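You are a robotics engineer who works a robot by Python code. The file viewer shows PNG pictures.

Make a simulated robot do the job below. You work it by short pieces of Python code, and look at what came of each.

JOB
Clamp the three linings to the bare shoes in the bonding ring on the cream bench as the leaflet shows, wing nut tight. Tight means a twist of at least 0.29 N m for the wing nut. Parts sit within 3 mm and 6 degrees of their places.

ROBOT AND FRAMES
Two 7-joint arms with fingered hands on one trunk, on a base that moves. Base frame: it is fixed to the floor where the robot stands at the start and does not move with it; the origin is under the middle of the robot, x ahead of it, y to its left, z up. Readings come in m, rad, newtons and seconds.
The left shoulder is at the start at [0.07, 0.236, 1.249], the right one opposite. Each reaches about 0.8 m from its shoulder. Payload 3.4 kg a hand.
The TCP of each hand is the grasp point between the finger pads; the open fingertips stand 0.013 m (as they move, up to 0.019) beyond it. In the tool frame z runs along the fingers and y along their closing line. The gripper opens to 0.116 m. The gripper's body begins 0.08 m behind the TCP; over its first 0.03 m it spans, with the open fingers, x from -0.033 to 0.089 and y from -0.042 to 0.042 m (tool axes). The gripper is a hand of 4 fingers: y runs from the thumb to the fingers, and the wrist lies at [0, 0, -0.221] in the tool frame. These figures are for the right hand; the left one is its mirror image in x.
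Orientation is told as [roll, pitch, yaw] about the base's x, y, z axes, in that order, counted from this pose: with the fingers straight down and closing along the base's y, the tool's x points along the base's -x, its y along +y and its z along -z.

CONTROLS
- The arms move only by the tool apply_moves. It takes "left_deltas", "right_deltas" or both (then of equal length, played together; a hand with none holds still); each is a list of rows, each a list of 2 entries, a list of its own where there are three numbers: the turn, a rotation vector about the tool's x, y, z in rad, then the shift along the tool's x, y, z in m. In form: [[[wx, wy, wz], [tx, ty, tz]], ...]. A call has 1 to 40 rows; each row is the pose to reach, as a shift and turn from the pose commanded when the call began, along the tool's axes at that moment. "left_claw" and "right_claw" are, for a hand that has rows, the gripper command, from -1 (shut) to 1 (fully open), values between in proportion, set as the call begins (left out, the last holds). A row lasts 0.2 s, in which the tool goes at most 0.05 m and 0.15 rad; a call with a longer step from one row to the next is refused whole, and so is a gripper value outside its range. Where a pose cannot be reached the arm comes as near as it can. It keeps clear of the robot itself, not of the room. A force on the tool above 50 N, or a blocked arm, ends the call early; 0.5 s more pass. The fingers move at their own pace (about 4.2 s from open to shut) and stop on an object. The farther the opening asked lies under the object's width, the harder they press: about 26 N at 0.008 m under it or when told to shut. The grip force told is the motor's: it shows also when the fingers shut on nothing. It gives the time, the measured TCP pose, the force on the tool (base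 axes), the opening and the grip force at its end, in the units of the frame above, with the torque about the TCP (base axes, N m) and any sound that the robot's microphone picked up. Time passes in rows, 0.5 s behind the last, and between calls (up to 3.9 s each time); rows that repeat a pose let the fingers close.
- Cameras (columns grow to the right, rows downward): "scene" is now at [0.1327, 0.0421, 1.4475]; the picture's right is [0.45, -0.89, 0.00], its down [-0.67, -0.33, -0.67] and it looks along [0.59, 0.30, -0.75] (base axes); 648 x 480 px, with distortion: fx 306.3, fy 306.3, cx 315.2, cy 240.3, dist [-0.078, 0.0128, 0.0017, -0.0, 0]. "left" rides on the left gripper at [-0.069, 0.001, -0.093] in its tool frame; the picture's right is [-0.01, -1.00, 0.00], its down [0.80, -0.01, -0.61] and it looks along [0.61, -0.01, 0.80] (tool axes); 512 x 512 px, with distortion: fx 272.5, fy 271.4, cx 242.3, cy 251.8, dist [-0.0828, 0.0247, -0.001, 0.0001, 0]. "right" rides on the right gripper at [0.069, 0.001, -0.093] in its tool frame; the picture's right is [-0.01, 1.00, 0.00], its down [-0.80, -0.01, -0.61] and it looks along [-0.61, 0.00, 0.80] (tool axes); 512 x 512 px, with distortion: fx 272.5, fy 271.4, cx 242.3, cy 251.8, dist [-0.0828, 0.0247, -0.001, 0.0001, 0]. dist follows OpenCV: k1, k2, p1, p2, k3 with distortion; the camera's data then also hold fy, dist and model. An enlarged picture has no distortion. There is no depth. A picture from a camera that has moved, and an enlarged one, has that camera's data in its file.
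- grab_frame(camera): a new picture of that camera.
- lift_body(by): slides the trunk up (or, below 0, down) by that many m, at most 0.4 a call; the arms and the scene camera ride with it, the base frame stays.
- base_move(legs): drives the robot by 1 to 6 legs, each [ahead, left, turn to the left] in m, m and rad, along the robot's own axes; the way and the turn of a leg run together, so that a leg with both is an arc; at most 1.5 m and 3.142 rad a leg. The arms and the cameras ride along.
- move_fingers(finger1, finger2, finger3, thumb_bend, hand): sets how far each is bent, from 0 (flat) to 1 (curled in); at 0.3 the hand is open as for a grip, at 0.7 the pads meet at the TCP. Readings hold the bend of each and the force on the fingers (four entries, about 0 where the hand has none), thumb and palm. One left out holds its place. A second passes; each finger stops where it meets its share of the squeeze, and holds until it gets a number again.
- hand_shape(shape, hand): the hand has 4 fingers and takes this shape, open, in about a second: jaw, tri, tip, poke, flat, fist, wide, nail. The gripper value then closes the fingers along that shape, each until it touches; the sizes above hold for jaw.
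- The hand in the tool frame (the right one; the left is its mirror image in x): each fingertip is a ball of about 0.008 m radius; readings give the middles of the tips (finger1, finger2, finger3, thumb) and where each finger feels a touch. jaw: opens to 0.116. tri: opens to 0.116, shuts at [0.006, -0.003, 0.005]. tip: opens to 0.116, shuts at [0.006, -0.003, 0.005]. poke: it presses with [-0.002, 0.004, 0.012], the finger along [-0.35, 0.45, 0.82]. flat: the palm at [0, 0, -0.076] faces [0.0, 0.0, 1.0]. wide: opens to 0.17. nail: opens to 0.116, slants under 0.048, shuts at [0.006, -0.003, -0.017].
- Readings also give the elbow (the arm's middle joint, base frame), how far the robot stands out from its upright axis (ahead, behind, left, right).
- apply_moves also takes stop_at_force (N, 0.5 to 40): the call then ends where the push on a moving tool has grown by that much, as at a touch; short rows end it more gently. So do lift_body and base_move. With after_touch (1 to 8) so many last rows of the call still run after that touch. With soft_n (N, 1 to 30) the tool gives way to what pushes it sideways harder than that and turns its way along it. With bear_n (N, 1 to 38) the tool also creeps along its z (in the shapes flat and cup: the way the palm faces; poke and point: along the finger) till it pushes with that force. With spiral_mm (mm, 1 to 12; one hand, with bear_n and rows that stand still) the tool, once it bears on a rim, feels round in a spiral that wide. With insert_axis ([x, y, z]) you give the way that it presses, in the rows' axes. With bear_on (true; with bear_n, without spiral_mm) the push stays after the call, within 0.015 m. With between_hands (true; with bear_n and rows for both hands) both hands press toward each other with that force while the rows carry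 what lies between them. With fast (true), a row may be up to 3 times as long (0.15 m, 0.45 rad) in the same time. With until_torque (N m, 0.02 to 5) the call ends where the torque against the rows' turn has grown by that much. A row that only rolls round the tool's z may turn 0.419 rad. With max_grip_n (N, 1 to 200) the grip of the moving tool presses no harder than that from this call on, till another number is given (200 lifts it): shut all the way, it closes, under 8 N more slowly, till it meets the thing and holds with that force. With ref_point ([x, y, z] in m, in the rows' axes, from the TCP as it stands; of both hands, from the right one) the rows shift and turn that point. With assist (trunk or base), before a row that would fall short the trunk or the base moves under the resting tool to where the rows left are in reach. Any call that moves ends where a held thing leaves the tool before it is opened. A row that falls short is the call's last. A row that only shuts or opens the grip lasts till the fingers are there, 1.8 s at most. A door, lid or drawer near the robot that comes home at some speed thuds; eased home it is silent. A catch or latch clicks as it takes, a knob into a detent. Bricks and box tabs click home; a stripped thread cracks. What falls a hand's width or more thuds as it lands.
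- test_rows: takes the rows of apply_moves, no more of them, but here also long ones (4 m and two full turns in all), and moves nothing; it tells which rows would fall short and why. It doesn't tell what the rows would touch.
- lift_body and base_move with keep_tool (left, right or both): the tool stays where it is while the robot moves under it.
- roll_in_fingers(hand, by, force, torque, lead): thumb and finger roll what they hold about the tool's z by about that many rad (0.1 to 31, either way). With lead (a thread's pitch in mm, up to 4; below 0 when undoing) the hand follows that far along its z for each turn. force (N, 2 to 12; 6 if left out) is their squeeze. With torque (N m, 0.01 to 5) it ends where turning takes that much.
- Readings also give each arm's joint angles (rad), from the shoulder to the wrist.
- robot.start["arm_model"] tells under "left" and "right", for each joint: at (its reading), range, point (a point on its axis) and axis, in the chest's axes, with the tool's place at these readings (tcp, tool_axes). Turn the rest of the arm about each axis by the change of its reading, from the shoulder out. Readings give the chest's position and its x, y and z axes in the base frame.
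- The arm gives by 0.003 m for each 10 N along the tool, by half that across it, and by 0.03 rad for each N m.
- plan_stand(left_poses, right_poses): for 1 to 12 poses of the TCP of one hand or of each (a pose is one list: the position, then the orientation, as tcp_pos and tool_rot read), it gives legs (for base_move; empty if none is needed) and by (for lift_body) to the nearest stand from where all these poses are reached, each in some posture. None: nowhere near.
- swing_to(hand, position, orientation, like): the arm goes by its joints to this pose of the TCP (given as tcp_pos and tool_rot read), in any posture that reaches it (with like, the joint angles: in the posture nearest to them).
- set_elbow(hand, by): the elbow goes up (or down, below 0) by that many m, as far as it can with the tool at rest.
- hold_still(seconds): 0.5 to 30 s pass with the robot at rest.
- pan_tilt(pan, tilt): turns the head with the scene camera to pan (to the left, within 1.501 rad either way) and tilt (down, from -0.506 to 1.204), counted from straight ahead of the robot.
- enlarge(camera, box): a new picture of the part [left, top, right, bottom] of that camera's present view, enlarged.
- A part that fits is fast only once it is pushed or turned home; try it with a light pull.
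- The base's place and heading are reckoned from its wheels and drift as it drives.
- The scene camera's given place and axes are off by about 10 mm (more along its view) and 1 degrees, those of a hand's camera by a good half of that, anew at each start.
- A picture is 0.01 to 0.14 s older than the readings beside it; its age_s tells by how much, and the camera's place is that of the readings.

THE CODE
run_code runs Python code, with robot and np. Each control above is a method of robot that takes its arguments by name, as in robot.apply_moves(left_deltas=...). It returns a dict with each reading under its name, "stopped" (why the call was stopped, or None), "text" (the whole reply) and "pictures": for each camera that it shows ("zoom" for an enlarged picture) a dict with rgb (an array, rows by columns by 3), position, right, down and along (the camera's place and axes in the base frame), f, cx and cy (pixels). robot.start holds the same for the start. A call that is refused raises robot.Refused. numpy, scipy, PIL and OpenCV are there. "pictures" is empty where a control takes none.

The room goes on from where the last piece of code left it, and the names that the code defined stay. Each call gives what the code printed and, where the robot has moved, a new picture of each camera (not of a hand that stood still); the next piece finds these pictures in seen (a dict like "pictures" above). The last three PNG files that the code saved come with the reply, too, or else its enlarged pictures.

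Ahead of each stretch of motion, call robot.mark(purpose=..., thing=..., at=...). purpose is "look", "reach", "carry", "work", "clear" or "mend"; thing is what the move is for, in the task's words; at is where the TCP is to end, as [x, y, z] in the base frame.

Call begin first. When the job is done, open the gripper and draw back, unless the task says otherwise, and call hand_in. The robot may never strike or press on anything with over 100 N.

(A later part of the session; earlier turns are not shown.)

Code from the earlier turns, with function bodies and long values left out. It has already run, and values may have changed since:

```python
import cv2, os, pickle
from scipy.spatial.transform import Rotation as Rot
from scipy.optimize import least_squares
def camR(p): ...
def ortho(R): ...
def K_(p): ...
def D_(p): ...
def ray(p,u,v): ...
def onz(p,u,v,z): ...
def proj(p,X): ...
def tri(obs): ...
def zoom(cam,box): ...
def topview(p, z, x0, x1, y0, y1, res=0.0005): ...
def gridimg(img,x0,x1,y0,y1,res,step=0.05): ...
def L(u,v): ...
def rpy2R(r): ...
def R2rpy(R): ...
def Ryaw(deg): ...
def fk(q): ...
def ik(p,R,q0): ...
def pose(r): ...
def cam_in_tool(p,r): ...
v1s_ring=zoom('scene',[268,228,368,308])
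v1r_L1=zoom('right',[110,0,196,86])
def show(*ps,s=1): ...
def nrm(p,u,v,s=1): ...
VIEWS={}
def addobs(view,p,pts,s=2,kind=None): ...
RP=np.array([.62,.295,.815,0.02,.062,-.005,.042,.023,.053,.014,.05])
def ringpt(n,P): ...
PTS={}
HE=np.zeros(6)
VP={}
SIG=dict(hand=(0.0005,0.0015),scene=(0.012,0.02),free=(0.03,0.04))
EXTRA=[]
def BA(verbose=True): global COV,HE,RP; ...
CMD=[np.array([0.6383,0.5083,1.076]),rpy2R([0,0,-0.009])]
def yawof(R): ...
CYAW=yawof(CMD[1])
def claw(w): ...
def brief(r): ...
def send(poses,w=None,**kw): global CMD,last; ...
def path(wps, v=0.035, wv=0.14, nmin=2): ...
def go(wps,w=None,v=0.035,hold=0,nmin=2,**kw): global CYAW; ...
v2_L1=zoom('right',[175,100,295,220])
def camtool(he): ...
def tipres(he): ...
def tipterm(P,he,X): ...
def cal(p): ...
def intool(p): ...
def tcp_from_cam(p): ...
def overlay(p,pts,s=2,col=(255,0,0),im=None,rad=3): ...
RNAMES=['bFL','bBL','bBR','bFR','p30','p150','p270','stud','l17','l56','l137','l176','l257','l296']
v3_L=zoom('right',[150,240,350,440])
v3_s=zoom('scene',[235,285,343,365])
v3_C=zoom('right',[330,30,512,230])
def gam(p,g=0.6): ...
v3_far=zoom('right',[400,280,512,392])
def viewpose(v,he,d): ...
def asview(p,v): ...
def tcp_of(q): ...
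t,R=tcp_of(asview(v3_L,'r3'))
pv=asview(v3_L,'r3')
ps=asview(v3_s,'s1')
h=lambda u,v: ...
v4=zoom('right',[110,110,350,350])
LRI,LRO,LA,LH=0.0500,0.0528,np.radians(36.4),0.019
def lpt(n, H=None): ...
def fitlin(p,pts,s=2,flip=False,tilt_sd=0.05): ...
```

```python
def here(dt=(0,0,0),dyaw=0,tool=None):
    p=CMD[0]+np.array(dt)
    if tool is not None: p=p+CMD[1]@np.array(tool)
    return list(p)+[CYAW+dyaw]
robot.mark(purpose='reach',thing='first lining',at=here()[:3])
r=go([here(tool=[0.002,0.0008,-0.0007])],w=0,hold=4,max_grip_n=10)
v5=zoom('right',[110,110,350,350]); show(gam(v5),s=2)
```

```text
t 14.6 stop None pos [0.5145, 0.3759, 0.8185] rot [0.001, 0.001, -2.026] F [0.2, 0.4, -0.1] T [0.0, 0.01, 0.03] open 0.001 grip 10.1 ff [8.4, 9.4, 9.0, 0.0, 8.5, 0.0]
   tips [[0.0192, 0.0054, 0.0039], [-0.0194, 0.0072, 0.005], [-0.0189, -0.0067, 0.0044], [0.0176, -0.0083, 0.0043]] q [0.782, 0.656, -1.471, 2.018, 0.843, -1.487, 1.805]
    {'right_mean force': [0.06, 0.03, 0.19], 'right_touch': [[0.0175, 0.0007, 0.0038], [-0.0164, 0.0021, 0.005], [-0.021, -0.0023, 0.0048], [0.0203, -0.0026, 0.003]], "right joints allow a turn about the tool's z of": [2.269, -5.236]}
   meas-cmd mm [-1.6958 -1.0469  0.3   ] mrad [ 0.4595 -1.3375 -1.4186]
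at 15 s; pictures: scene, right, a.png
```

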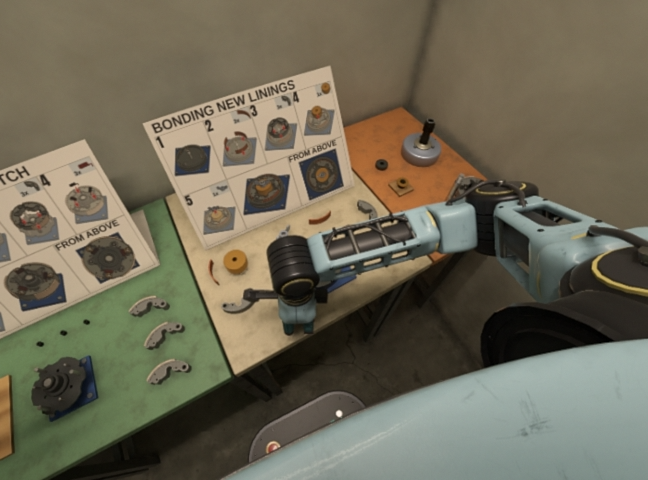

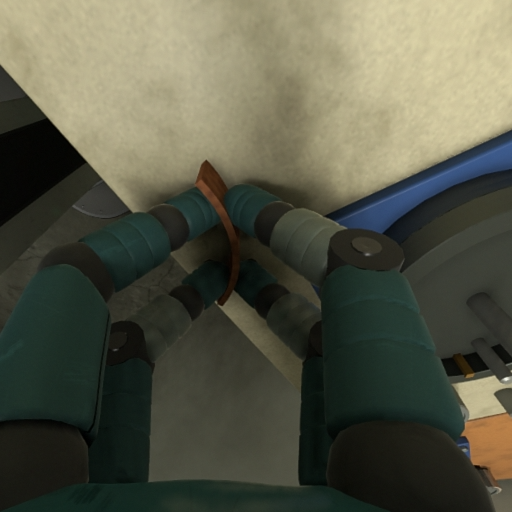

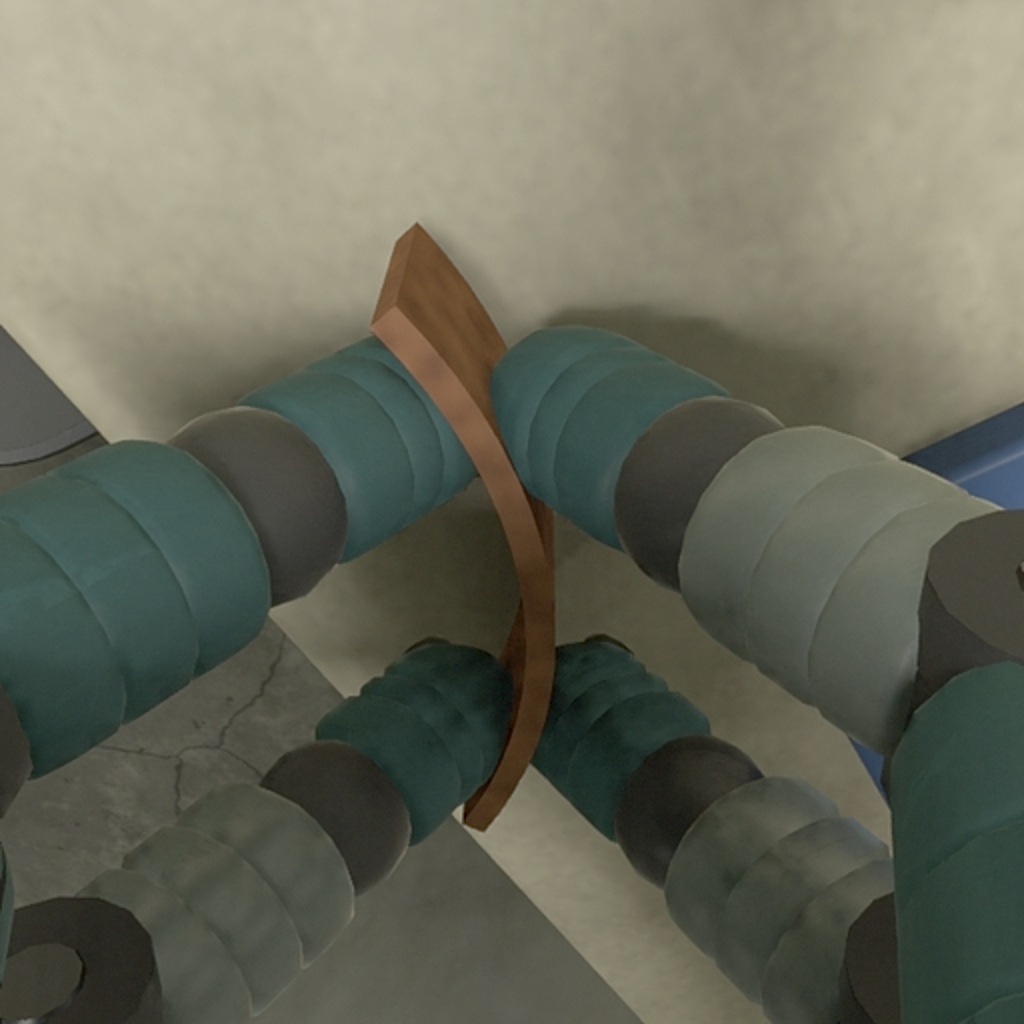

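```python
LH=0.0195
x=fitlin(v5,{'+it':(371,326),'+ot':(396,305),'+ib':(396,240),'+ob':(417,223),'-it':(463,821),'-ot':(483,831)})
robot.mark(purpose='carry',thing='first lining into the ring',at=[0.654,0.276,0.843])
r=go([[0.520,0.374,0.862,-116],[0.565,0.341,0.903,-114],[0.635,0.290,0.903,-111],[0.654,0.2762,0.880,-110.4],[0.654,0.2762,0.858,-110.4]],v=0.025)
v6=zoom('right',[110,110,350,350]); show(gam(v6),s=2)
```

```text
t mm [ 0.3641 -0.6307 -1.2786] rot deg [ 0.519   0.7039 -3.2211] H 0.019580197205875175 res 0.6025805340163686
t 17.5 stop None pos [0.653, 0.2732, 0.8569] rot [0.004, -0.005, -1.932] F [0.2, -0.7, -0.9] T [-0.03, 0.02, 0.01] open 0.0011 grip 9.8 ff [8.1, 10.0, 9.6, 0.0, 8.3, 0.0]
   tips [[0.0192, 0.0054, 0.0039], [-0.0194, 0.0072, 0.005], [-0.0189, -0.0067, 0.0044], [0.0176, -0.0083, 0.0043]] q [0.937, 0.764, -1.286, 1.688, 1.101, -1.457, 1.237]
    {'right_touch': [[0.0168, 0.0005, 0.0039], [-0.0168, 0.0022, 0.0046], [-0.0212, -0.0027, 0.005], [0.0204, -0.0024, 0.0037]], "right joints allow a turn about the tool's z of": [2.618, -4.189]}
   meas-cmd mm [-1.  -3.  -1.1] mrad [-6.0858 -1.9906 -5.1465]
at 17 s; pictures: scene, right, a.png
```

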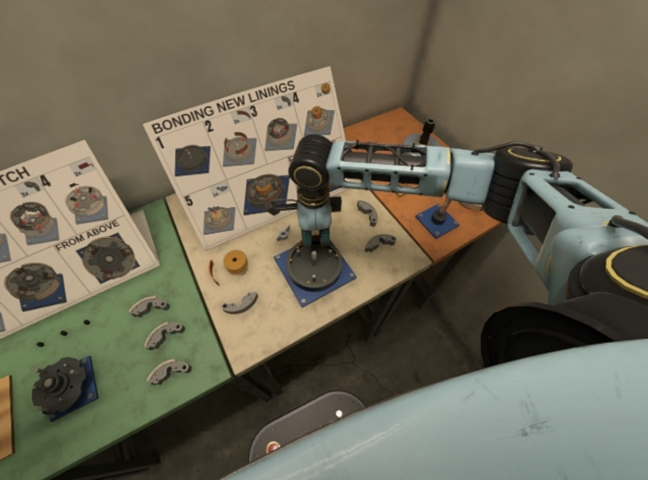

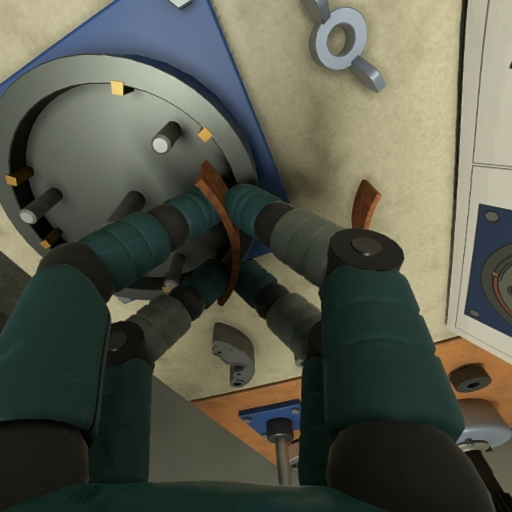

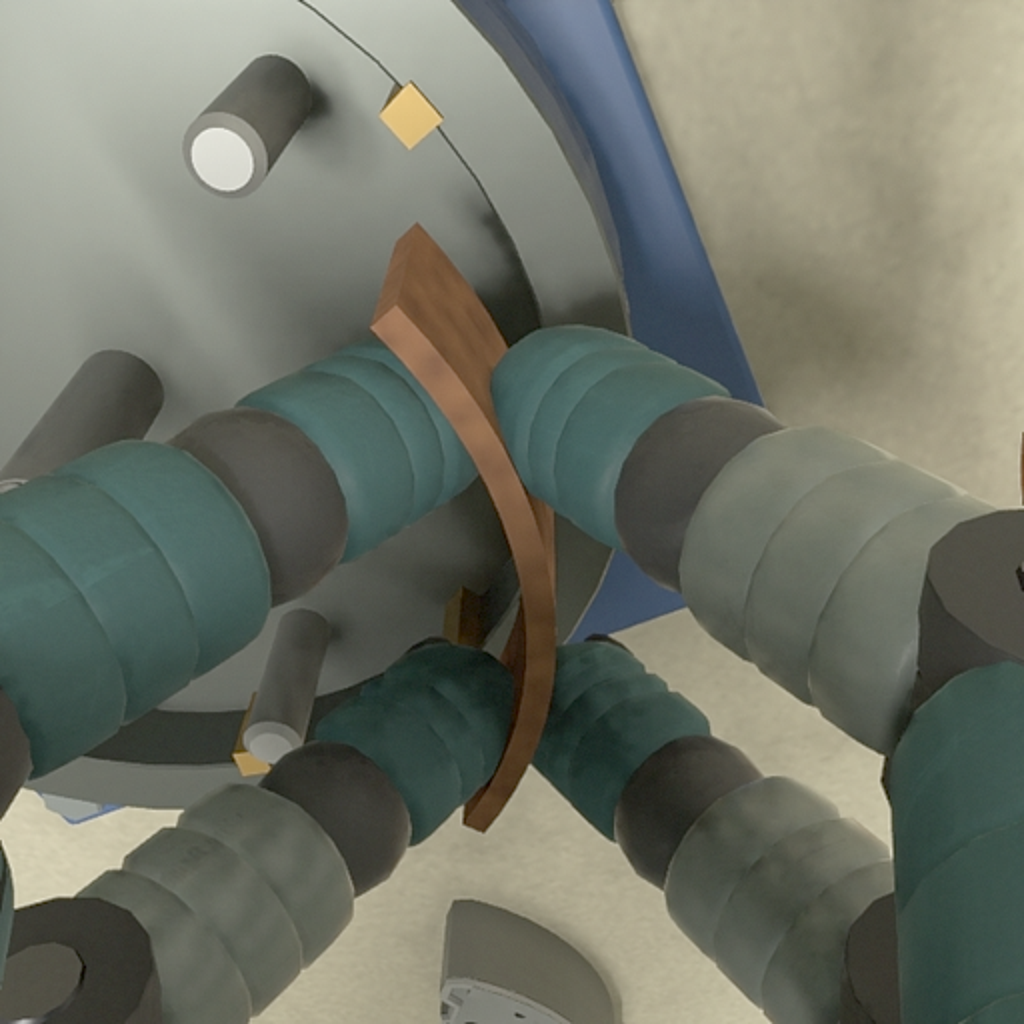

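```python
v6_ring=zoom('right',[0,50,230,280]); v6_nut=zoom('right',[270,0,400,130]); v6_L2=zoom('right',[320,160,410,250])
v6_s=zoom('scene',[268,218,368,298])
show(v6_ring,v6_nut,v6_s,s=2)
```

```text
at 17 s; pictures: a.png, b.png, c.png
```

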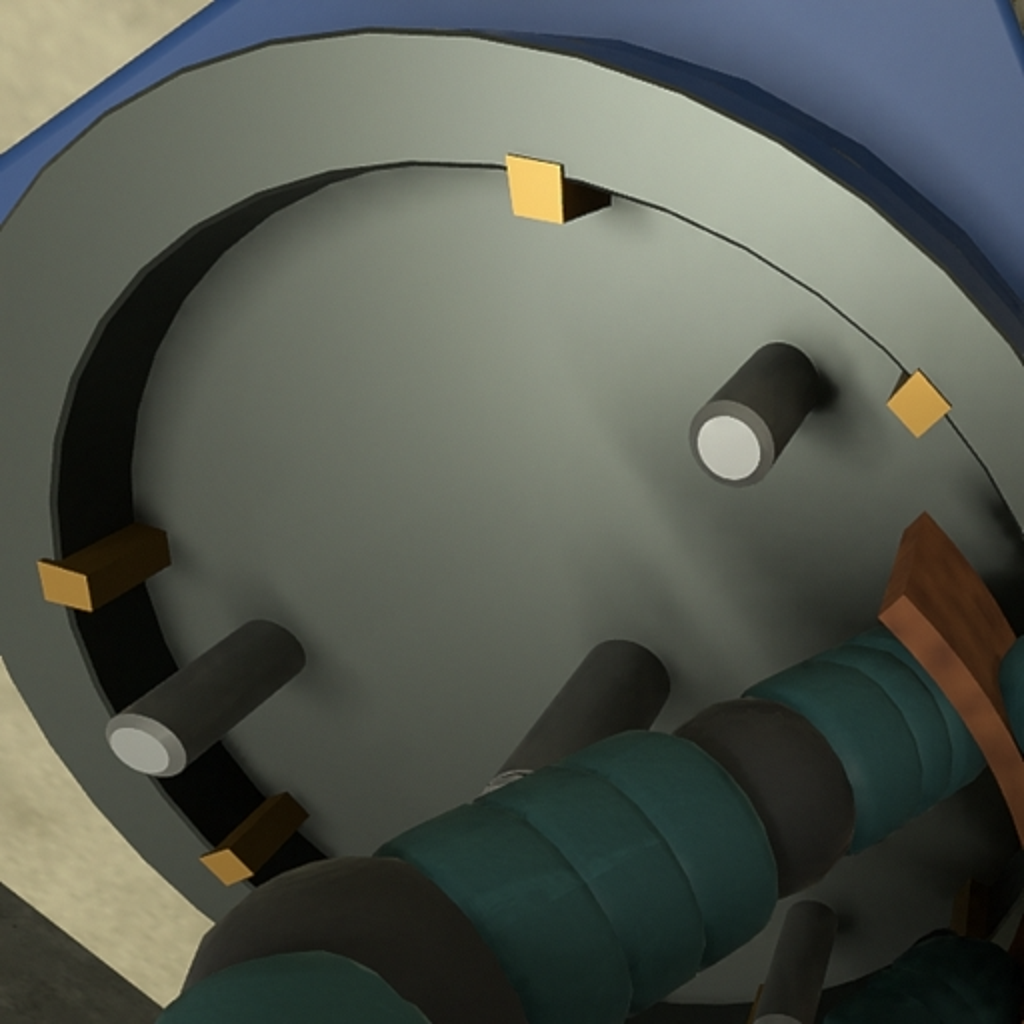

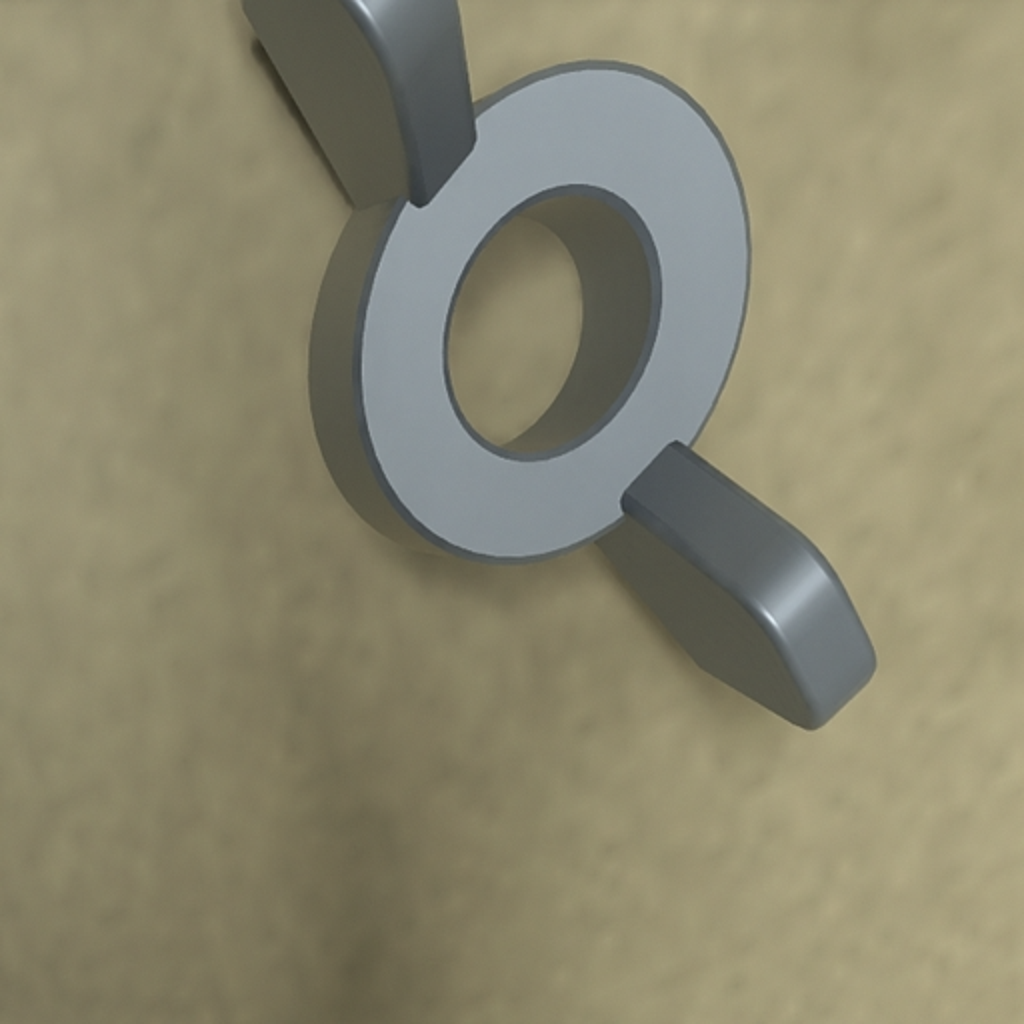

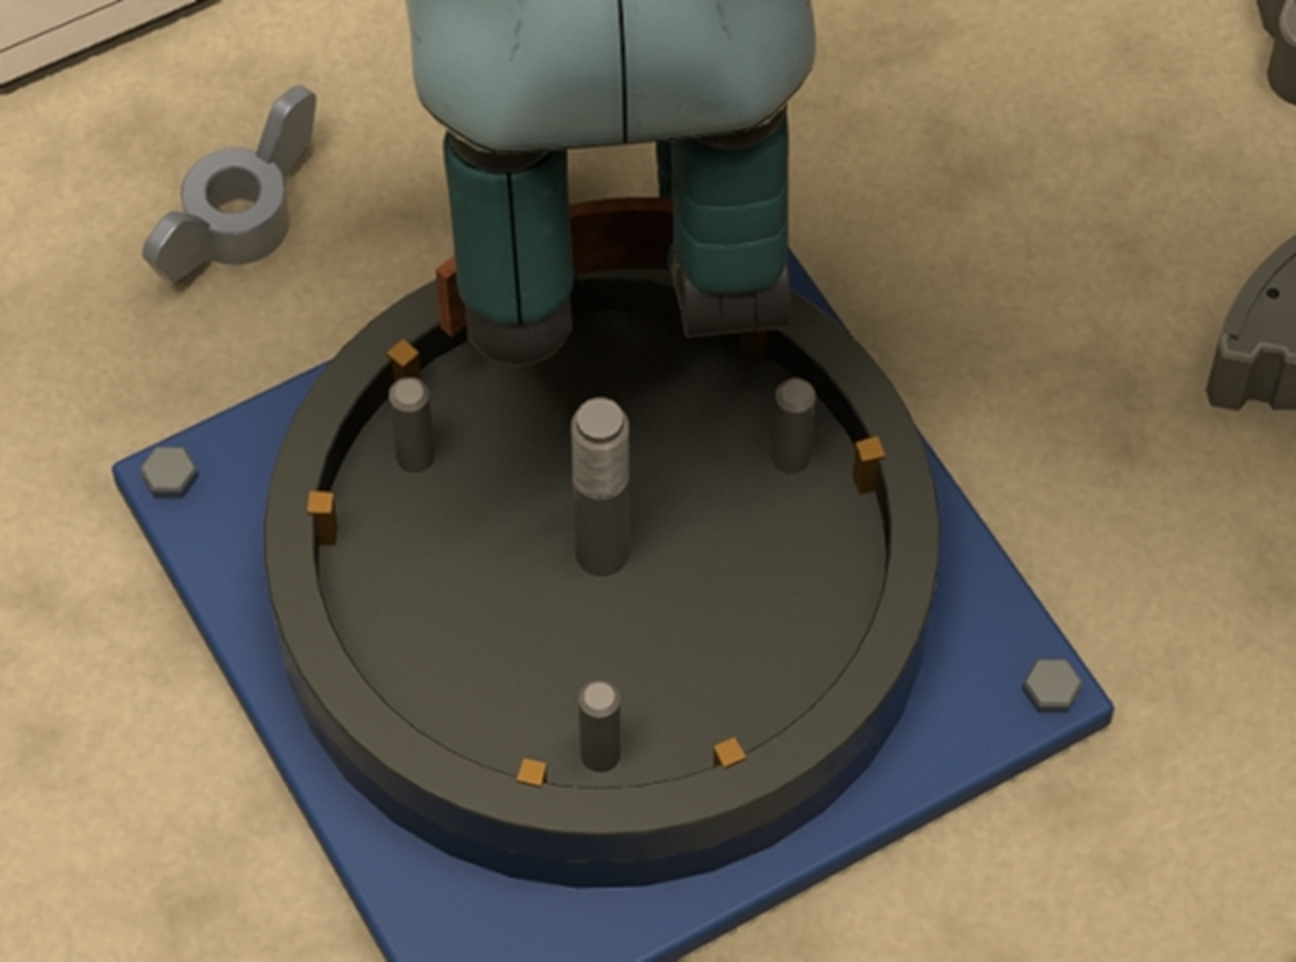

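```python
addobs('r6',v6_ring,dict(l56=(536,190),l17=(919.5,404),p30=(728,448),l137=(66,586),p150=(140.5,751),l176=(227,866.5)))
addobs('r6',v6,dict(p270=(270.5,747)))
addobs('r6',v6_nut,dict(nut=(553,325)))
addobs('s1',v1s_ring,dict(nut=(238.5,68)))
addobs('s6',v6_s,dict(bBL=(168.5,469),bFR=(1053.5,682),p150=(599,696),p30=(409,392.5),p270=(795.5,394),stud=(599.5,418),l176=(730,751),l137=(531.5,772),l56=(321,502.5),l17=(403,353),l257=(870.5,448.5),nut=(232.5,189.5)))
BA()
def polar(X):
    X=np.atleast_2d(X); d=X-RP[:3]; return np.stack([np.hypot(d[:,0],d[:,1])*1e3,(np.degrees(np.arctan2(d[:,1],d[:,0])-RP[3]))%360,d[:,2]*1e3],1)
t,R=tcp_of(asview(v6,'r6')); print('tcp',t,R2rpy(R),yawof(R))
xl=fitlin(v6,{'+it':(371,326),'+ot':(396,305),'+ib':(396,240),'+ob':(417,223),'-it':(463,822),'-ot':(483,832)})
for n in ['+it','+ot','+ib','+ob','-ot','-ob','-ib']:
    X=t+R@(Rot.from_rotvec(xl[3:6]).apply(lpt(n))+xl[:3]); print(n,polar(X),(proj(asview(v6_s,'s6'),X)+.5)*2-.5)
pv=asview(v6_ring,'r6')
for z in (0.010,0.011,0.012):
    print(z,[polar(onz(pv,*h(*uv),RP[2]+z))[0,0].round(2) for uv in [(412,166),(150,270),(59,490),(106,695),(745,250),(885,355)]])
print('floor',[polar(onz(pv,*h(*uv),RP[2]))[0,0].round(2) for uv in [(132,480),(155,355),(150,605)]])
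print(polar([onz(pv,*h(*uv),RP[2]+RP[9]) for uv in [(917,369),(952,407),(920,437),(887,404)]]))
print(PTS['nut'])
```

```text
rms px 0.346304274136279 []
{'cx': (0.6099, 0.0008), 'cy': (0.2959, 0.0012), 'z0': (0.8216, 0.0016), 'th': (0.0572, 0.0044), 'b': (0.0611, 0.0003), 'zb': (-0.009, 0.0003), 'rp': (0.041, 0.0002), 'zp': (0.023, 0.0003), 'rl': (0.0519, 0.0002), 'zl': (0.0122, 0.0002), 'zs': (0.0495, 0.0004)}
HE [ 0.0041 -0.0011  0.005   0.0085  0.0069  0.002 ] [0.0004 0.0004 0.0013 0.0015 0.0029 0.0036]
r1 [ 0.0001  0.0013 -0.0009  0.0012  0.0005  0.0006]
s1 [ 0.0034 -0.0004 -0.0078  0.0071 -0.0009 -0.0008]
s0 [ 0.0008 -0.0021 -0.006   0.0051  0.007   0.0061]
r0 [-0.0016  0.0021 -0.0033  0.0044  0.0102  0.0079]
r2 [-0.0002  0.0001  0.0013 -0.0009 -0.001  -0.0002]
r3 [-0.     -0.0001 -0.0002  0.0009  0.0018 -0.0004]
r6 [ 0.     -0.0012  0.     -0.0004 -0.0001  0.0003]
s6 [ 0.0027 -0.0008 -0.0072  0.0083 -0.0014 -0.0012]
tcp [0.6525 0.2735 0.8573] [ 0.0023 -0.0072 -1.9301] -110.588440671895
t mm [ 1.0498 -0.525  -2.4264] rot deg [ 0.627   0.681  -3.4165] H 0.01958532092118653 res 0.6119455972738308
+it [[45.1026  8.6919 38.3405]] [[447.5581 280.8692]]
+ot [[47.8814  9.1151 38.3291]] [[436.8887 271.8805]]
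+ib [[45.0012  8.9041 18.8415]] [[451.8549 337.2119]]
+ob [[47.7813  9.3158 18.83  ]] [[441.4327 328.3494]]
-ot [[ 57.0804 296.3985  38.0204]] [[773.734 225.66 ]]
-ob [[ 56.8907 296.352   18.5213]] [[770.2914 282.7899]]
-ib [[ 54.1116 296.0012  18.5492]] [[763.8064 293.9202]]
0.01 [np.float64(52.77), np.float64(53.04), np.float64(53.16), np.float64(53.49), np.float64(52.65), np.float64(52.44)]
0.011 [np.float64(52.82), np.float64(52.79), np.float64(52.55), np.float64(52.6), np.float64(52.88), np.float64(52.69)]
0.012 [np.float64(52.88), np.float64(52.54), np.float64(51.96), np.float64(51.71), np.float64(53.11), np.float64(52.94)]
floor [np.float64(52.54), np.float64(52.66), np.float64(52.76)]
[[54.1405 19.1482 12.2198]
 [54.2281 14.449  12.2198]
 [50.0517 14.3573 12.2198]
 [49.8554 19.0423 12.2198]]
[0.7206 0.3241 0.8131]
at 17 s; pictures: none, as the robot has not moved
```

```python
EXTRA[:]=[tipterm,lambda P,he,X:np.array([(P[4]-0.0616)/0.00005])]
BA()
print('chord',np.linalg.norm(PTS['L1_lo']-PTS['L1_ro']),np.linalg.norm(PTS['L1_li']-PTS['L1_ri']),PTS['L1_lo']-PTS['L1_lob'],PTS['L1_lob'],PTS['L3_nob'])
# radius of the lining from its outline
pv=asview(v1r_L1,'r1'); zt=np.mean([PTS[k][2] for k in('L1_lo','L1_li','L1_ro','L1_ri')])
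def circ(P):
    A=np.c_[2*P[:,:2],np.ones(len(P))]; s=np.linalg.lstsq(A,(P[:,:2]**2).sum(1),rcond=None)[0]; return s[:2],np.sqrt(s[2]+s[0]**2+s[1]**2)
print(circ(np.array([onz(pv,*h(*uv),zt) for uv in [(130,68),(510,230),(842,73)]])),circ(np.array([onz(pv,*h(*uv),zt) for uv in [(142,35),(510,187),(818,39)]])))
pv=asview(v2_L1,'r2')
print(circ(np.array([onz(pv,*h(*uv),zt) for uv in [(442,139),(589,560),(473,930)]])),circ(np.array([onz(pv,*h(*uv),zt) for uv in [(410,165),(551,560),(446,912)]])))
from scipy.ndimage import map_coordinates, gaussian_filter
def patch(p,X,half=0.008,res=0.0001):
    g=np.arange(-half,half+res/2,res); XX,YY=np.meshgrid(X[0]+g,X[1]+g,indexing='ij')
    uv=proj(p,np.stack([XX.ravel(),YY.ravel(),np.full(XX.size,X[2])],1)).astype(np.float32)
    return cv2.remap(p['rgb'],uv[:,0].reshape(XX.shape),uv[:,1].reshape(XX.shape),cv2.INTER_CUBIC,borderMode=cv2.BORDER_REPLICATE),g
def outline(n):
    if n[0]=='l':
        X=ringpt(n,RP); a=np.arctan2(X[1]-RP[1],X[0]-RP[0]); P=[];N=[]
        for k in range(4):
            nn=np.array([np.cos(a+k*np.pi/2),np.sin(a+k*np.pi/2)]); tt=np.array([-nn[1],nn[0]])
            for s in np.linspace(-.0016,.0016,8): P.append(nn*0.00208+tt*s);N.append(nn)
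        return np.array(P),np.array(N)
    a=np.linspace(0,2*np.pi,32,endpoint=False); N=np.c_[np.cos(a),np.sin(a)]
    return N*(0.0026 if n[0]=='p' else 0.0037),N
def findfeat(p,X,P,N,rng=0.004):
    res=0.0001; half=rng+np.abs(P).max()+0.001
    im,g=patch(p,X,half,res); im=np.sqrt(im.astype(float)+4)
    im=gaussian_filter(im,(1.2,1.2,0)); gx=np.gradient(im,axis=0); gy=np.gradient(im,axis=1)
    o=np.arange(-rng,rng+res/2,res); OX,OY=np.meshgrid(o,o,indexing='ij'); S=0
    for q,nn in zip(P,N):
        gn=np.linalg.norm(gx*nn[0]+gy*nn[1],axis=2); gt=np.linalg.norm(-gx*nn[1]+gy*nn[0],axis=2)
        S=S+np.sqrt(np.maximum(map_coordinates(gn-gt,[(OX+q[0]-g[0])/res,(OY+q[1]-g[0])/res],order=1),0))
    i,j=np.unravel_index(S.argmax(),S.shape); return X+np.array([o[i],o[j],0]),S.max()/len(P)
def pnp(q,X,uv,sd=(0.004,0.004)):
    R=camR(q); t=q['position']
    def mk(x):
        w=dict(q); w['position']=t+x[:3]; w['right'],w['down'],w['along']=(Rot.from_rotvec(x[3:]).as_matrix()@R).T; return w
    s=least_squares(lambda x:np.r_[(proj(mk(x),X)-uv).ravel()/0.5,x[:3]/sd[0],x[3:]/sd[1]],np.zeros(6),x_scale=0.001,loss='cauchy',f_scale=2)
    return mk(s.x),s.x,s.fun[:-6].reshape(-1,2)*0.5
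def setpose(p,q):
    w=dict(p)
    for k in('position','right','down','along'): w[k]=q[k]
    return w
def locate(q,names,rng=0.004):
    X=np.array([ringpt(n,RP) for n in names]); F=[findfeat(q,x,*outline(n),rng) for n,x in zip(names,X)]
    uv=proj(q,np.array([f[0] for f in F]))
    off=np.median(np.array([f[0] for f in F])-X,axis=0); q=dict(q); q['position']=q['position']-off
    w,x,res=pnp(q,X,uv)
    print({n:(round(float(f[1]),2),np.round(r_,1).tolist()) for n,f,r_ in zip(names,F,res)}); return w
w=locate(cal(v6_ring),['l56','l17','p30','l137','p150','l176'])
t,R=tcp_of(w); print(t,R2rpy(R)); t,R=tcp_of(asview(v6,'r6')); print(t,R2rpy(R))
```

```text
rms px 0.3462384476313722 []
{'cx': (0.61, 0.0008), 'cy': (0.2944, 0.001), 'z0': (0.8201, 0.0014), 'th': (0.0562, 0.0045), 'b': (0.0616, 0.0001), 'zb': (-0.0091, 0.0003), 'rp': (0.0414, 0.0001), 'zp': (0.0232, 0.0003), 'rl': (0.0523, 0.0001), 'zl': (0.0123, 0.0002), 'zs': (0.0499, 0.0003)}
HE [ 0.0042 -0.0011  0.005   0.0086  0.0062  0.0027] [0.0004 0.0004 0.0014 0.0015 0.003  0.0036]
r1 [0.0001 0.0016 0.0003 0.0011 0.0004 0.0005]
s1 [ 0.0014 -0.0004 -0.0044  0.0071 -0.0009 -0.0018]
s0 [-0.0032 -0.0052 -0.0025  0.0053  0.0069  0.0051]
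r0 [-0.0036 -0.0012 -0.0021  0.0045  0.0102  0.007 ]
r2 [-0.0005  0.0003  0.0012 -0.0009 -0.0009 -0.0003]
r3 [-0.0003  0.0001 -0.0009  0.0012  0.0018 -0.0003]
r6 [ 0.0007 -0.0023 -0.0005 -0.0006 -0.0004  0.0003]
s6 [ 0.0007 -0.0009 -0.0039  0.0083 -0.0014 -0.0022]
chord 0.062485792116649036 0.05942343657976328 [-0.0001 -0.0001  0.0186] [0.5281 0.4604 0.7997] [0.6655 0.5061 0.7991]
(array([0.4855, 0.4299]), np.float64(0.052267981741274)) (array([0.4849, 0.4298]), np.float64(0.05002966591715967))
(array([0.4848, 0.4298]), np.float64(0.05300278555416666)) (array([0.4842, 0.4298]), np.float64(0.050561720176302435))
{'l56': (1.19, [-0.4, -0.0]), 'l17': (1.11, [-0.0, 0.6]), 'p30': (1.35, [0.2, -0.3]), 'l137': (1.23, [-0.4, -0.2]), 'p150': (1.0, [0.8, -0.3]), 'l176': (1.12, [0.0, 0.4])}
[0.6532 0.2723 0.8567] [ 0.0013 -0.0063 -1.9307]
[0.6532 0.2723 0.8568] [ 0.0026 -0.0072 -1.9301]
at 17 s; pictures: none, as the robot has not moved
```

```python
LRI,LRO=0.0500,0.0526
def fitlin2(p,pts,extra=None,T=None,s=2,flip=False,tilt_sd=0.05):
    q=intool(p); uv=(np.array(list(pts.values()),float)+.5)/s-.5
    def f(x):
        W=lambda ns:Rot.from_rotvec(x[3:6]).apply(np.array([lpt(n,x[6]) for n in ns])*[1,-1 if flip else 1,1])+x[:3]
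        o=[(proj(q,W(pts))-uv).ravel()/0.5]
        if extra: o.append((proj(extra[0],W(extra[1])@T[1].T+T[0])-((np.array(list(extra[1].values()),float)+.5)/s-.5)).ravel()/0.7)
        return np.r_[np.concatenate(o),x[3:5]/tilt_sd,(x[6]-0.019)/0.0005]
    r=least_squares(f,np.r_[np.zeros(6),0.019],x_scale=0.001); print('t mm',r.x[:3]*1e3,'rot deg',np.degrees(r.x[3:6]),'H',r.x[6],'res',np.round(r.fun,1)); return r.x
T6=tcp_of(asview(v6,'r6'))
xl=fitlin2(v6,{'+it':(371,326),'+ot':(396,305),'+ib':(396,240),'+ob':(417,223),'-it':(463,821.5),'-ot':(483,831.5)},(asview(v6_s,'s6'),{'+ot':(436,270),'+it':(446,279),'+ib':(451,335),'+ob':(440,327)}),T6)
def linpolar(T,xl,flip=False):
    for n in ['+ob','-ob','+ot','-ot']:
        print(n,polar(T[0]+T[1]@(Rot.from_rotvec(xl[3:6]).apply(lpt(n,xl[6])*[1,-1 if flip else 1,1])+xl[:3])))
    print('midob',polar(T[0]+T[1]@(Rot.from_rotvec(xl[3:6]).apply(np.array([0,(LRO-0.0477)*(-1 if flip else 1),xl[6]]))+xl[:3])))
linpolar(T6,xl)
pv=asview(v6_ring,'r6')
print([polar(onz(pv,*h(*uv),RP[2]+0.011))[0,0].round(2) for uv in [(412,166),(150,270),(59,490),(106,695),(745,250),(885,355)]])
def lincorr(T,xl,slot,inset=0.0,flip=False):
    W=lambda n:T[0]+T[1]@(Rot.from_rotvec(xl[3:6]).apply(lpt(n,xl[6])*[1,-1 if flip else 1,1])+xl[:3])
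    a,b=W('+ob'),W('-ob'); m=(a+b)/2; ang=np.radians(slot)+RP[3]; n=np.array([np.cos(ang),np.sin(ang),0]); tv=np.array([-n[1],n[0],0])
    c=a-b; c*=np.sign(c@tv); dy=np.arctan2(c@n,c@tv)
    tgt=RP[:3]+n*(LRO*np.cos(LA)-inset); off=Rot.from_rotvec([0,0,dy]).apply(m-T[0])
    d=tgt-off-T[0]; print('shift mm',d*1e3,'dyaw',np.degrees(dy)); return d,np.degrees(dy)
d,dy=lincorr(T6,xl,336.5)
```

```text
t mm [ 1.0552 -0.4355 -2.3065] rot deg [ 0.6639  0.5817 -3.3874] H 0.019628154835782795 res [ 1.1 -0.5 -1.2  0.3  0.7  0.8 -0.7 -0.2 -0.1  0.9 -0.  -1.1 -0.1  0.2 -0.3 -0.3 -0.6 -0.1  0.4 -0.2  0.2  0.2  1.3]
+ob [[48.2416  9.455  19.5862]]
-ob [[ 56.7789 297.0273  19.3908]]
+ot [[48.3667  9.2861 39.2134]]
-ot [[ 56.9526 297.1038  39.018 ]]
midob [[ 52.584  331.7272  19.3947]]
[np.float64(53.25), np.float64(53.23), np.float64(53.03), np.float64(53.1), np.float64(53.29), np.float64(53.09)]
shift mm [  1.7182   4.2765 -19.4885] dyaw -3.0758931623141357
at 17 s; pictures: none, as the robot has not moved
```

```python
OFF=T6[0]-tcp_of(cal(v6))[0]
def calo(p):
    q=cal(p); q['position']=q['position']+OFF; return q
d,dy=lincorr(T6,xl,336.5,inset=0.0003)
r=go([here([d[0],d[1],-0.0045],dy)],hold=1)
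v7=zoom('right',[0,50,250,300])
w=locate(calo(v7),['l56','l17','p30','l137','p150','l176'])
T7=tcp_of(w); print(T7[0],R2rpy(T7[1])); linpolar(T7,xl); d,dy=lincorr(T7,xl,336.5,inset=0.0003)
show(overlay(w,[ringpt(n,RP) for n in RNAMES]))
```

```text
shift mm [  1.4368   4.3805 -19.4885] dyaw -3.0758931623141357
t 18.2 stop None pos [0.6548, 0.2793, 0.8543] rot [0.002, -0.003, -1.982] F [0.3, -0.3, 0.6] T [0.0, -0.01, 0.0] open 0.0011 grip 10.0 ff [8.0, 10.0, 9.4, 0.1, 8.4, 0.0]
   tips [[0.0192, 0.0054, 0.0039], [-0.0194, 0.0072, 0.005], [-0.0189, -0.0067, 0.0044], [0.0176, -0.0083, 0.0043]] q [0.93, 0.744, -1.283, 1.67, 1.093, -1.456, 1.286]
    {'right_touch': [[0.0169, 0.0008, 0.0035], [-0.0174, 0.0024, 0.0054], [-0.0209, -0.0019, 0.0051], [0.02, -0.0028, 0.0037]], "right joints allow a turn about the tool's z of": [2.443, -4.363]}
   meas-cmd mm [-0.6368 -1.2805  0.8   ] mrad [-3.5489 -0.6368 -1.469 ]
{'l56': (1.22, [-0.3, 0.1]), 'l17': (1.16, [0.1, 0.4]), 'p30': (1.32, [0.2, -0.4]), 'l137': (1.24, [-0.4, 0.1]), 'p150': (1.0, [0.3, -0.3]), 'l176': (0.25, [6.7, 15.4])}
[0.655  0.2778 0.853 ] [-0.0002 -0.002  -1.979 ]
+ob [[52.8988 14.2644 15.9171]]
-ob [[ 51.7258 301.0119  15.3843]]
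+ot [[52.9778 13.9711 35.5432]]
-ot [[ 52.0081 301.0084  35.0104]]
midob [[ 52.2441 337.8532  15.5319]]
shift mm [ -0.3603  -1.1592 -15.6507] dyaw -0.27409735203569385
at 18 s; pictures: scene, right, a.png
```

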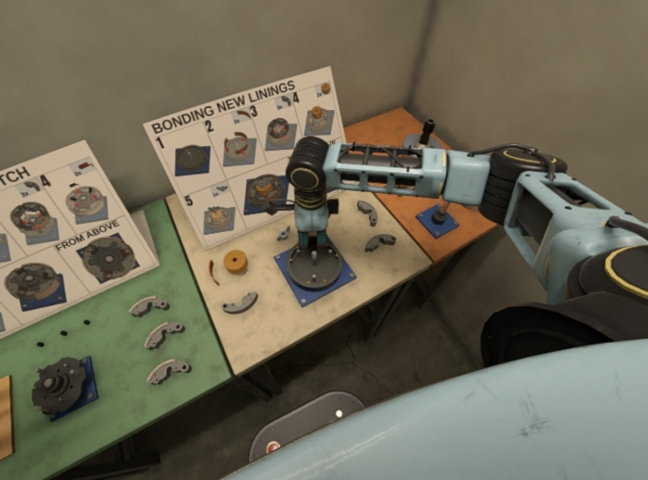

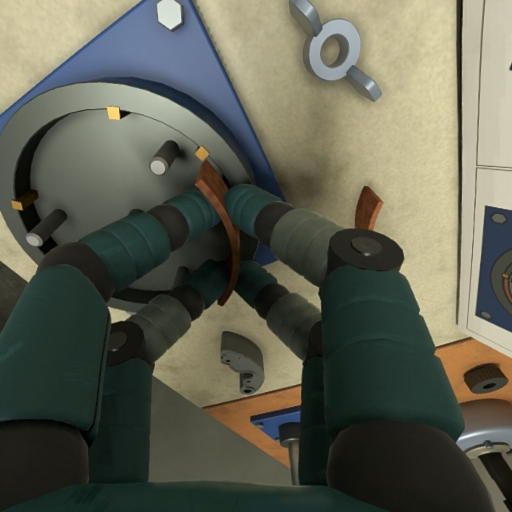

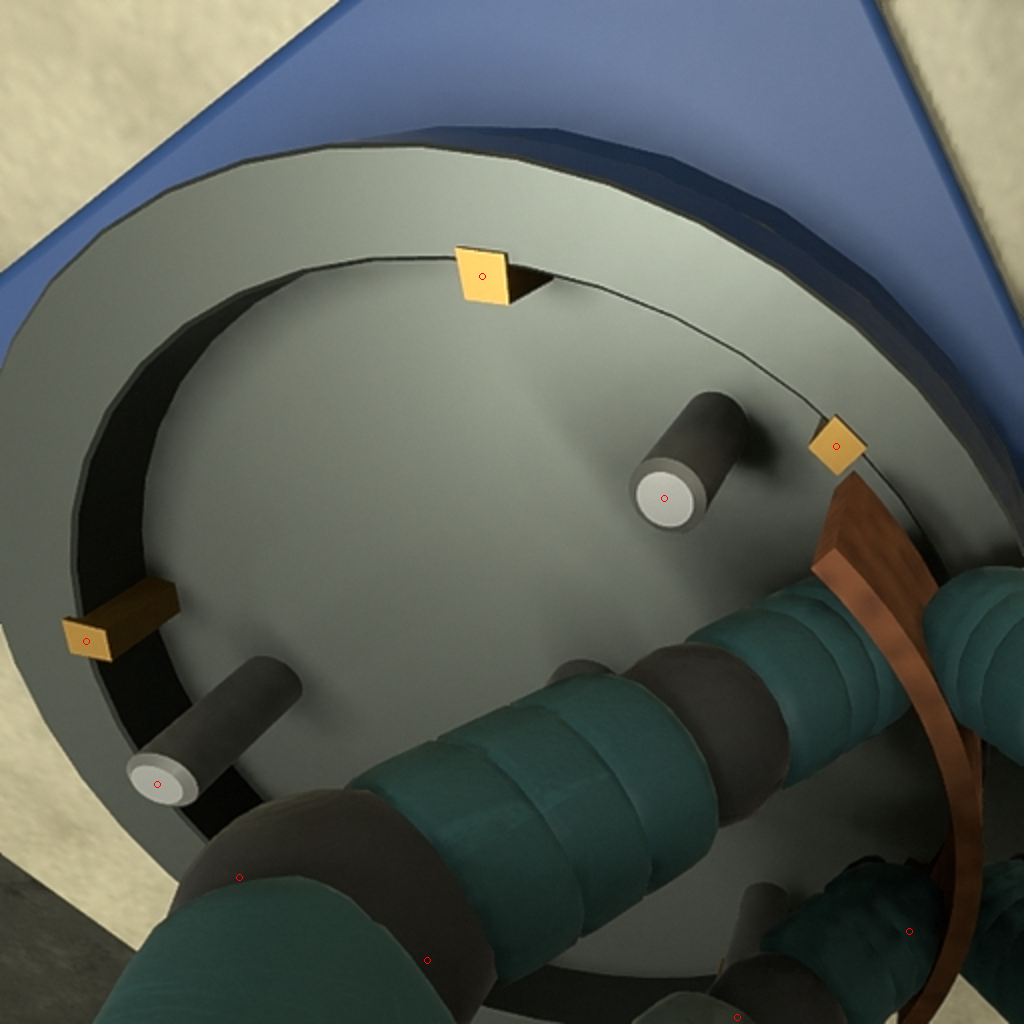

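```python
r=go([here([-0.0004,-0.001,-0.002],-0.25),here([-0.0004,-0.001,-0.0105],-0.25)],v=0.002,stop_at_force=3)
v8=zoom('right',[0,50,250,300])
w=locate(calo(v8),['l56','l17','p30','l137','p150'])
T8=tcp_of(w); print(T8[0],R2rpy(T8[1])); linpolar(T8,xl)
v8s=zoom('scene',[268,218,368,298])
show(v8,gam(v8s),s=2)
```

```text
CMD reset
t 20.4 stop stopped in row 7 (right hand): the force on the tool changed by as much as was asked; the commanded pose now lies on the row's line, as far along as the tool got pos [0.6545, 0.2776, 0.8465] rot [0.004, -0.003, -1.981] F [1.0, 0.3, 1.0] T [-0.04, 0.01, 0.02] open 0.0011 grip 10.4 ff [8.3, 12.1, 10.1, 0.0, 8.5, 0.0]
   tips [[0.0192, 0.0054, 0.0039], [-0.0194, 0.0072, 0.005], [-0.0189, -0.0067, 0.0044], [0.0176, -0.0083, 0.0043]] q [0.918, 0.738, -1.288, 1.656, 1.08, -1.438, 1.281]
    {'right_touch': [[0.0169, 0.0005, 0.0036], [-0.0161, 0.0026, 0.0053], [-0.0212, -0.0016, 0.0051], [0.0202, -0.0031, 0.0041]], "right joints allow a turn about the tool's z of": [2.443, -4.363], 'stopped in row 7 (right hand)': "the force on the tool changed by as much as was asked; the commanded pose now lies on the row's line, as far along as the tool got"}
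   meas-cmd mm [0. 0. 0.] mrad [-4.3511 -2.4633  3.8973]
{'l56': (1.26, [-0.4, -0.0]), 'l17': (1.28, [0.1, 0.3]), 'p30': (1.26, [0.2, -0.0]), 'l137': (1.21, [-0.2, 0.2]), 'p150': (0.96, [0.3, -0.4])}
[0.6548 0.2773 0.845 ] [ 0.0001 -0.0002 -1.9797]
+ob [[52.6388 13.8105  7.9685]]
-ob [[ 52.0149 300.5761   7.3242]]
+ot [[52.6924 13.491  27.5944]]
-ot [[ 52.3115 300.5388  26.9501]]
midob [[ 52.2613 337.3084   7.5317]]
at 20 s; pictures: scene, right, a.png, b.png
```

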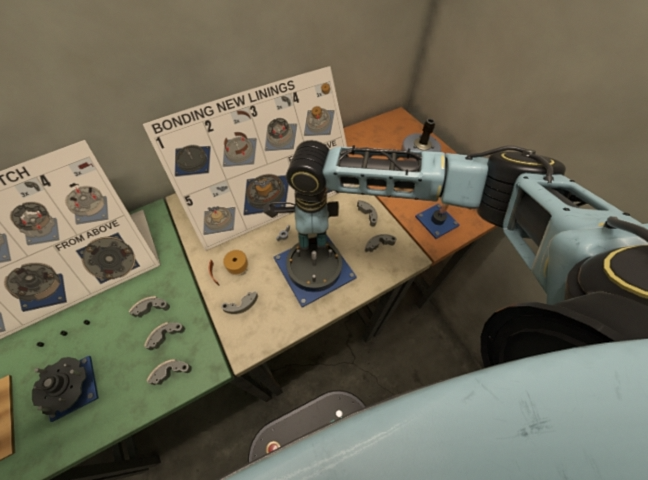

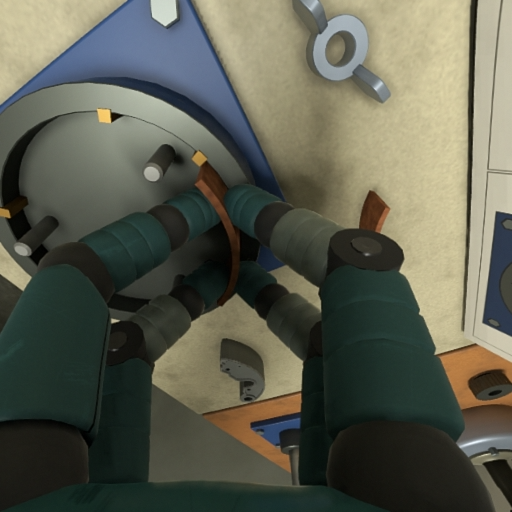

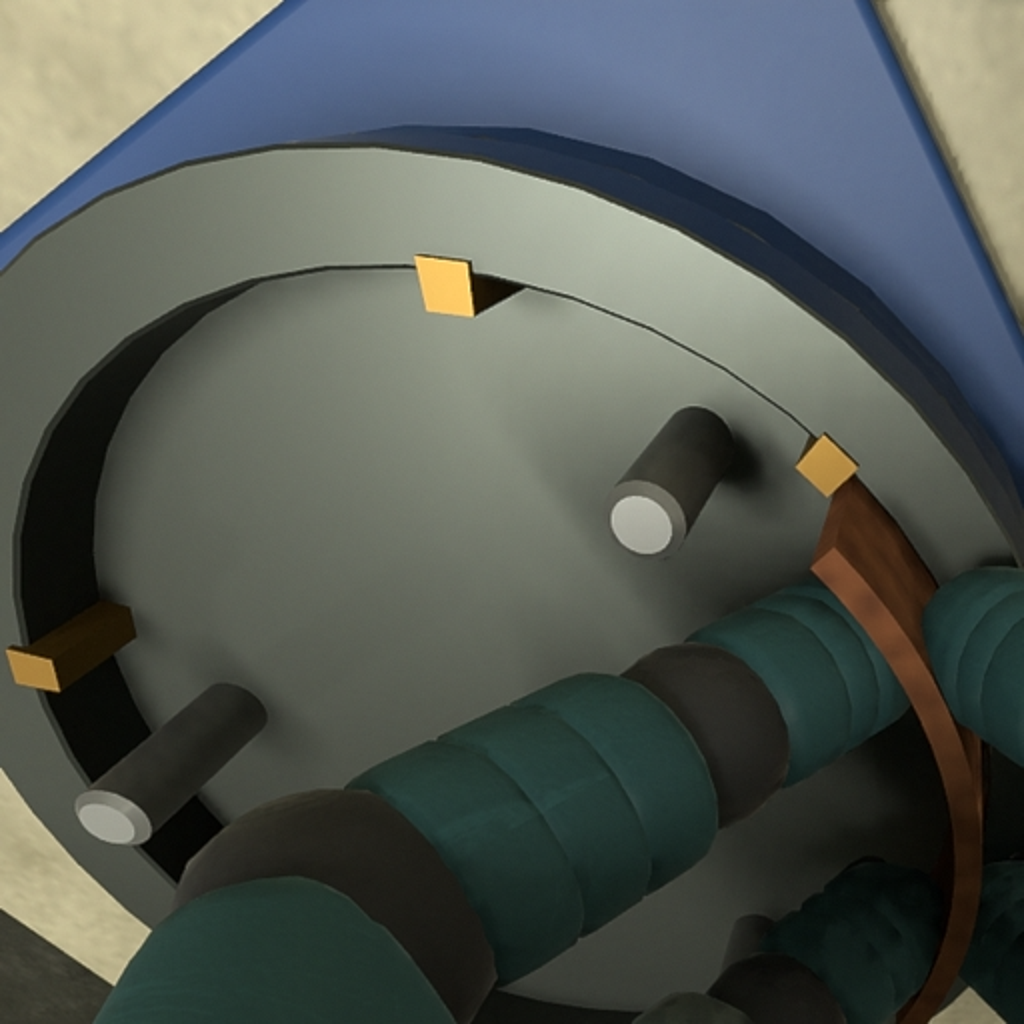

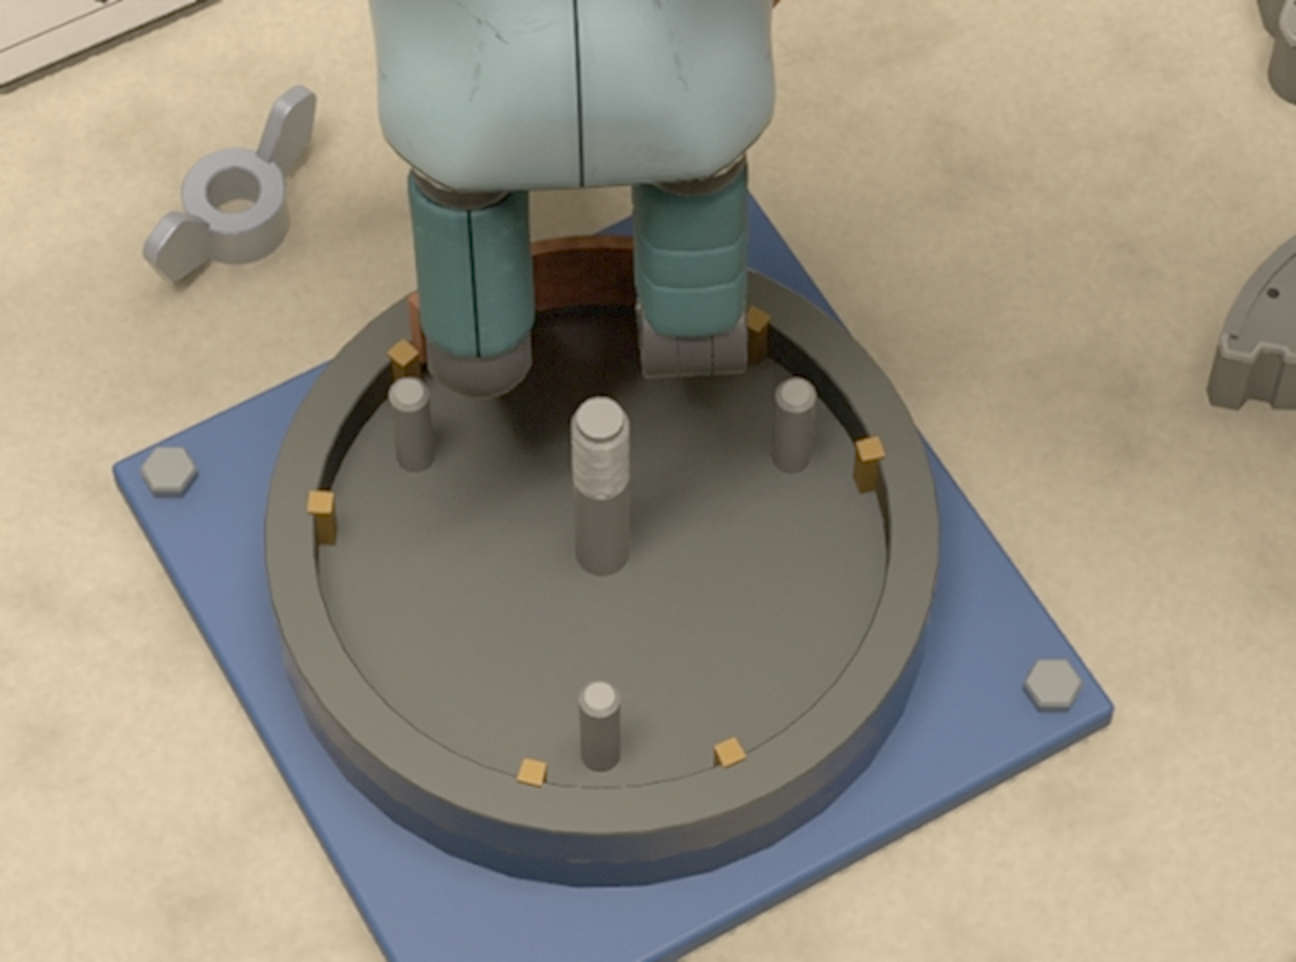

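```python
def brief(r):
    print('t',r['time'],'stop',r['stopped'],'pos',r['right_tcp_pos'],'rot',r['right_tool_rot'],'F',r.get('right_mean force',r['right_contact_force']),'T',r['right_wrist_torque'],'open',r['right_opening'],'grip',r['right_grasp_force'],'ff',r['right_finger forces'])
    print('   tips',r['right_fingertips'],'q7',r['right_joint angles'][-1])
    ex={k:v for k,v in r.items() if k not in robot.start and not k.startswith(('left','stopped','right joints allow','right_mean f'))}
    if ex: print('   ',ex)
robot.mark(purpose='clear',thing='first lining',at=here()[:3])
r=go([here()],w=0.014,hold=1)
v9=zoom('right',[100,90,340,330]); v9s=zoom('scene',[268,218,368,298])
show(gam(v9),gam(v9s),s=2)
```

```text
t 21.7 stop None pos [0.6542, 0.2776, 0.846] rot [0.002, -0.003, -1.982] F [-0.01, 0.3, 0.81] T [0.01, 0.04, -0.01] open 0.0168 grip 0.0 ff [0.0, 0.1, 0.0, 0.0, 0.0, 0.0]
   tips [[0.0191, 0.0153, 0.0043], [-0.0193, 0.015, 0.0037], [-0.0191, -0.0148, 0.0042], [0.0186, -0.0157, 0.0042]] q7 1.281
   meas-cmd mm [-0.3  0.  -0.5] mrad [-3.5503 -0.629   2.8943]
at 22 s; pictures: scene, right, a.png, b.png
```

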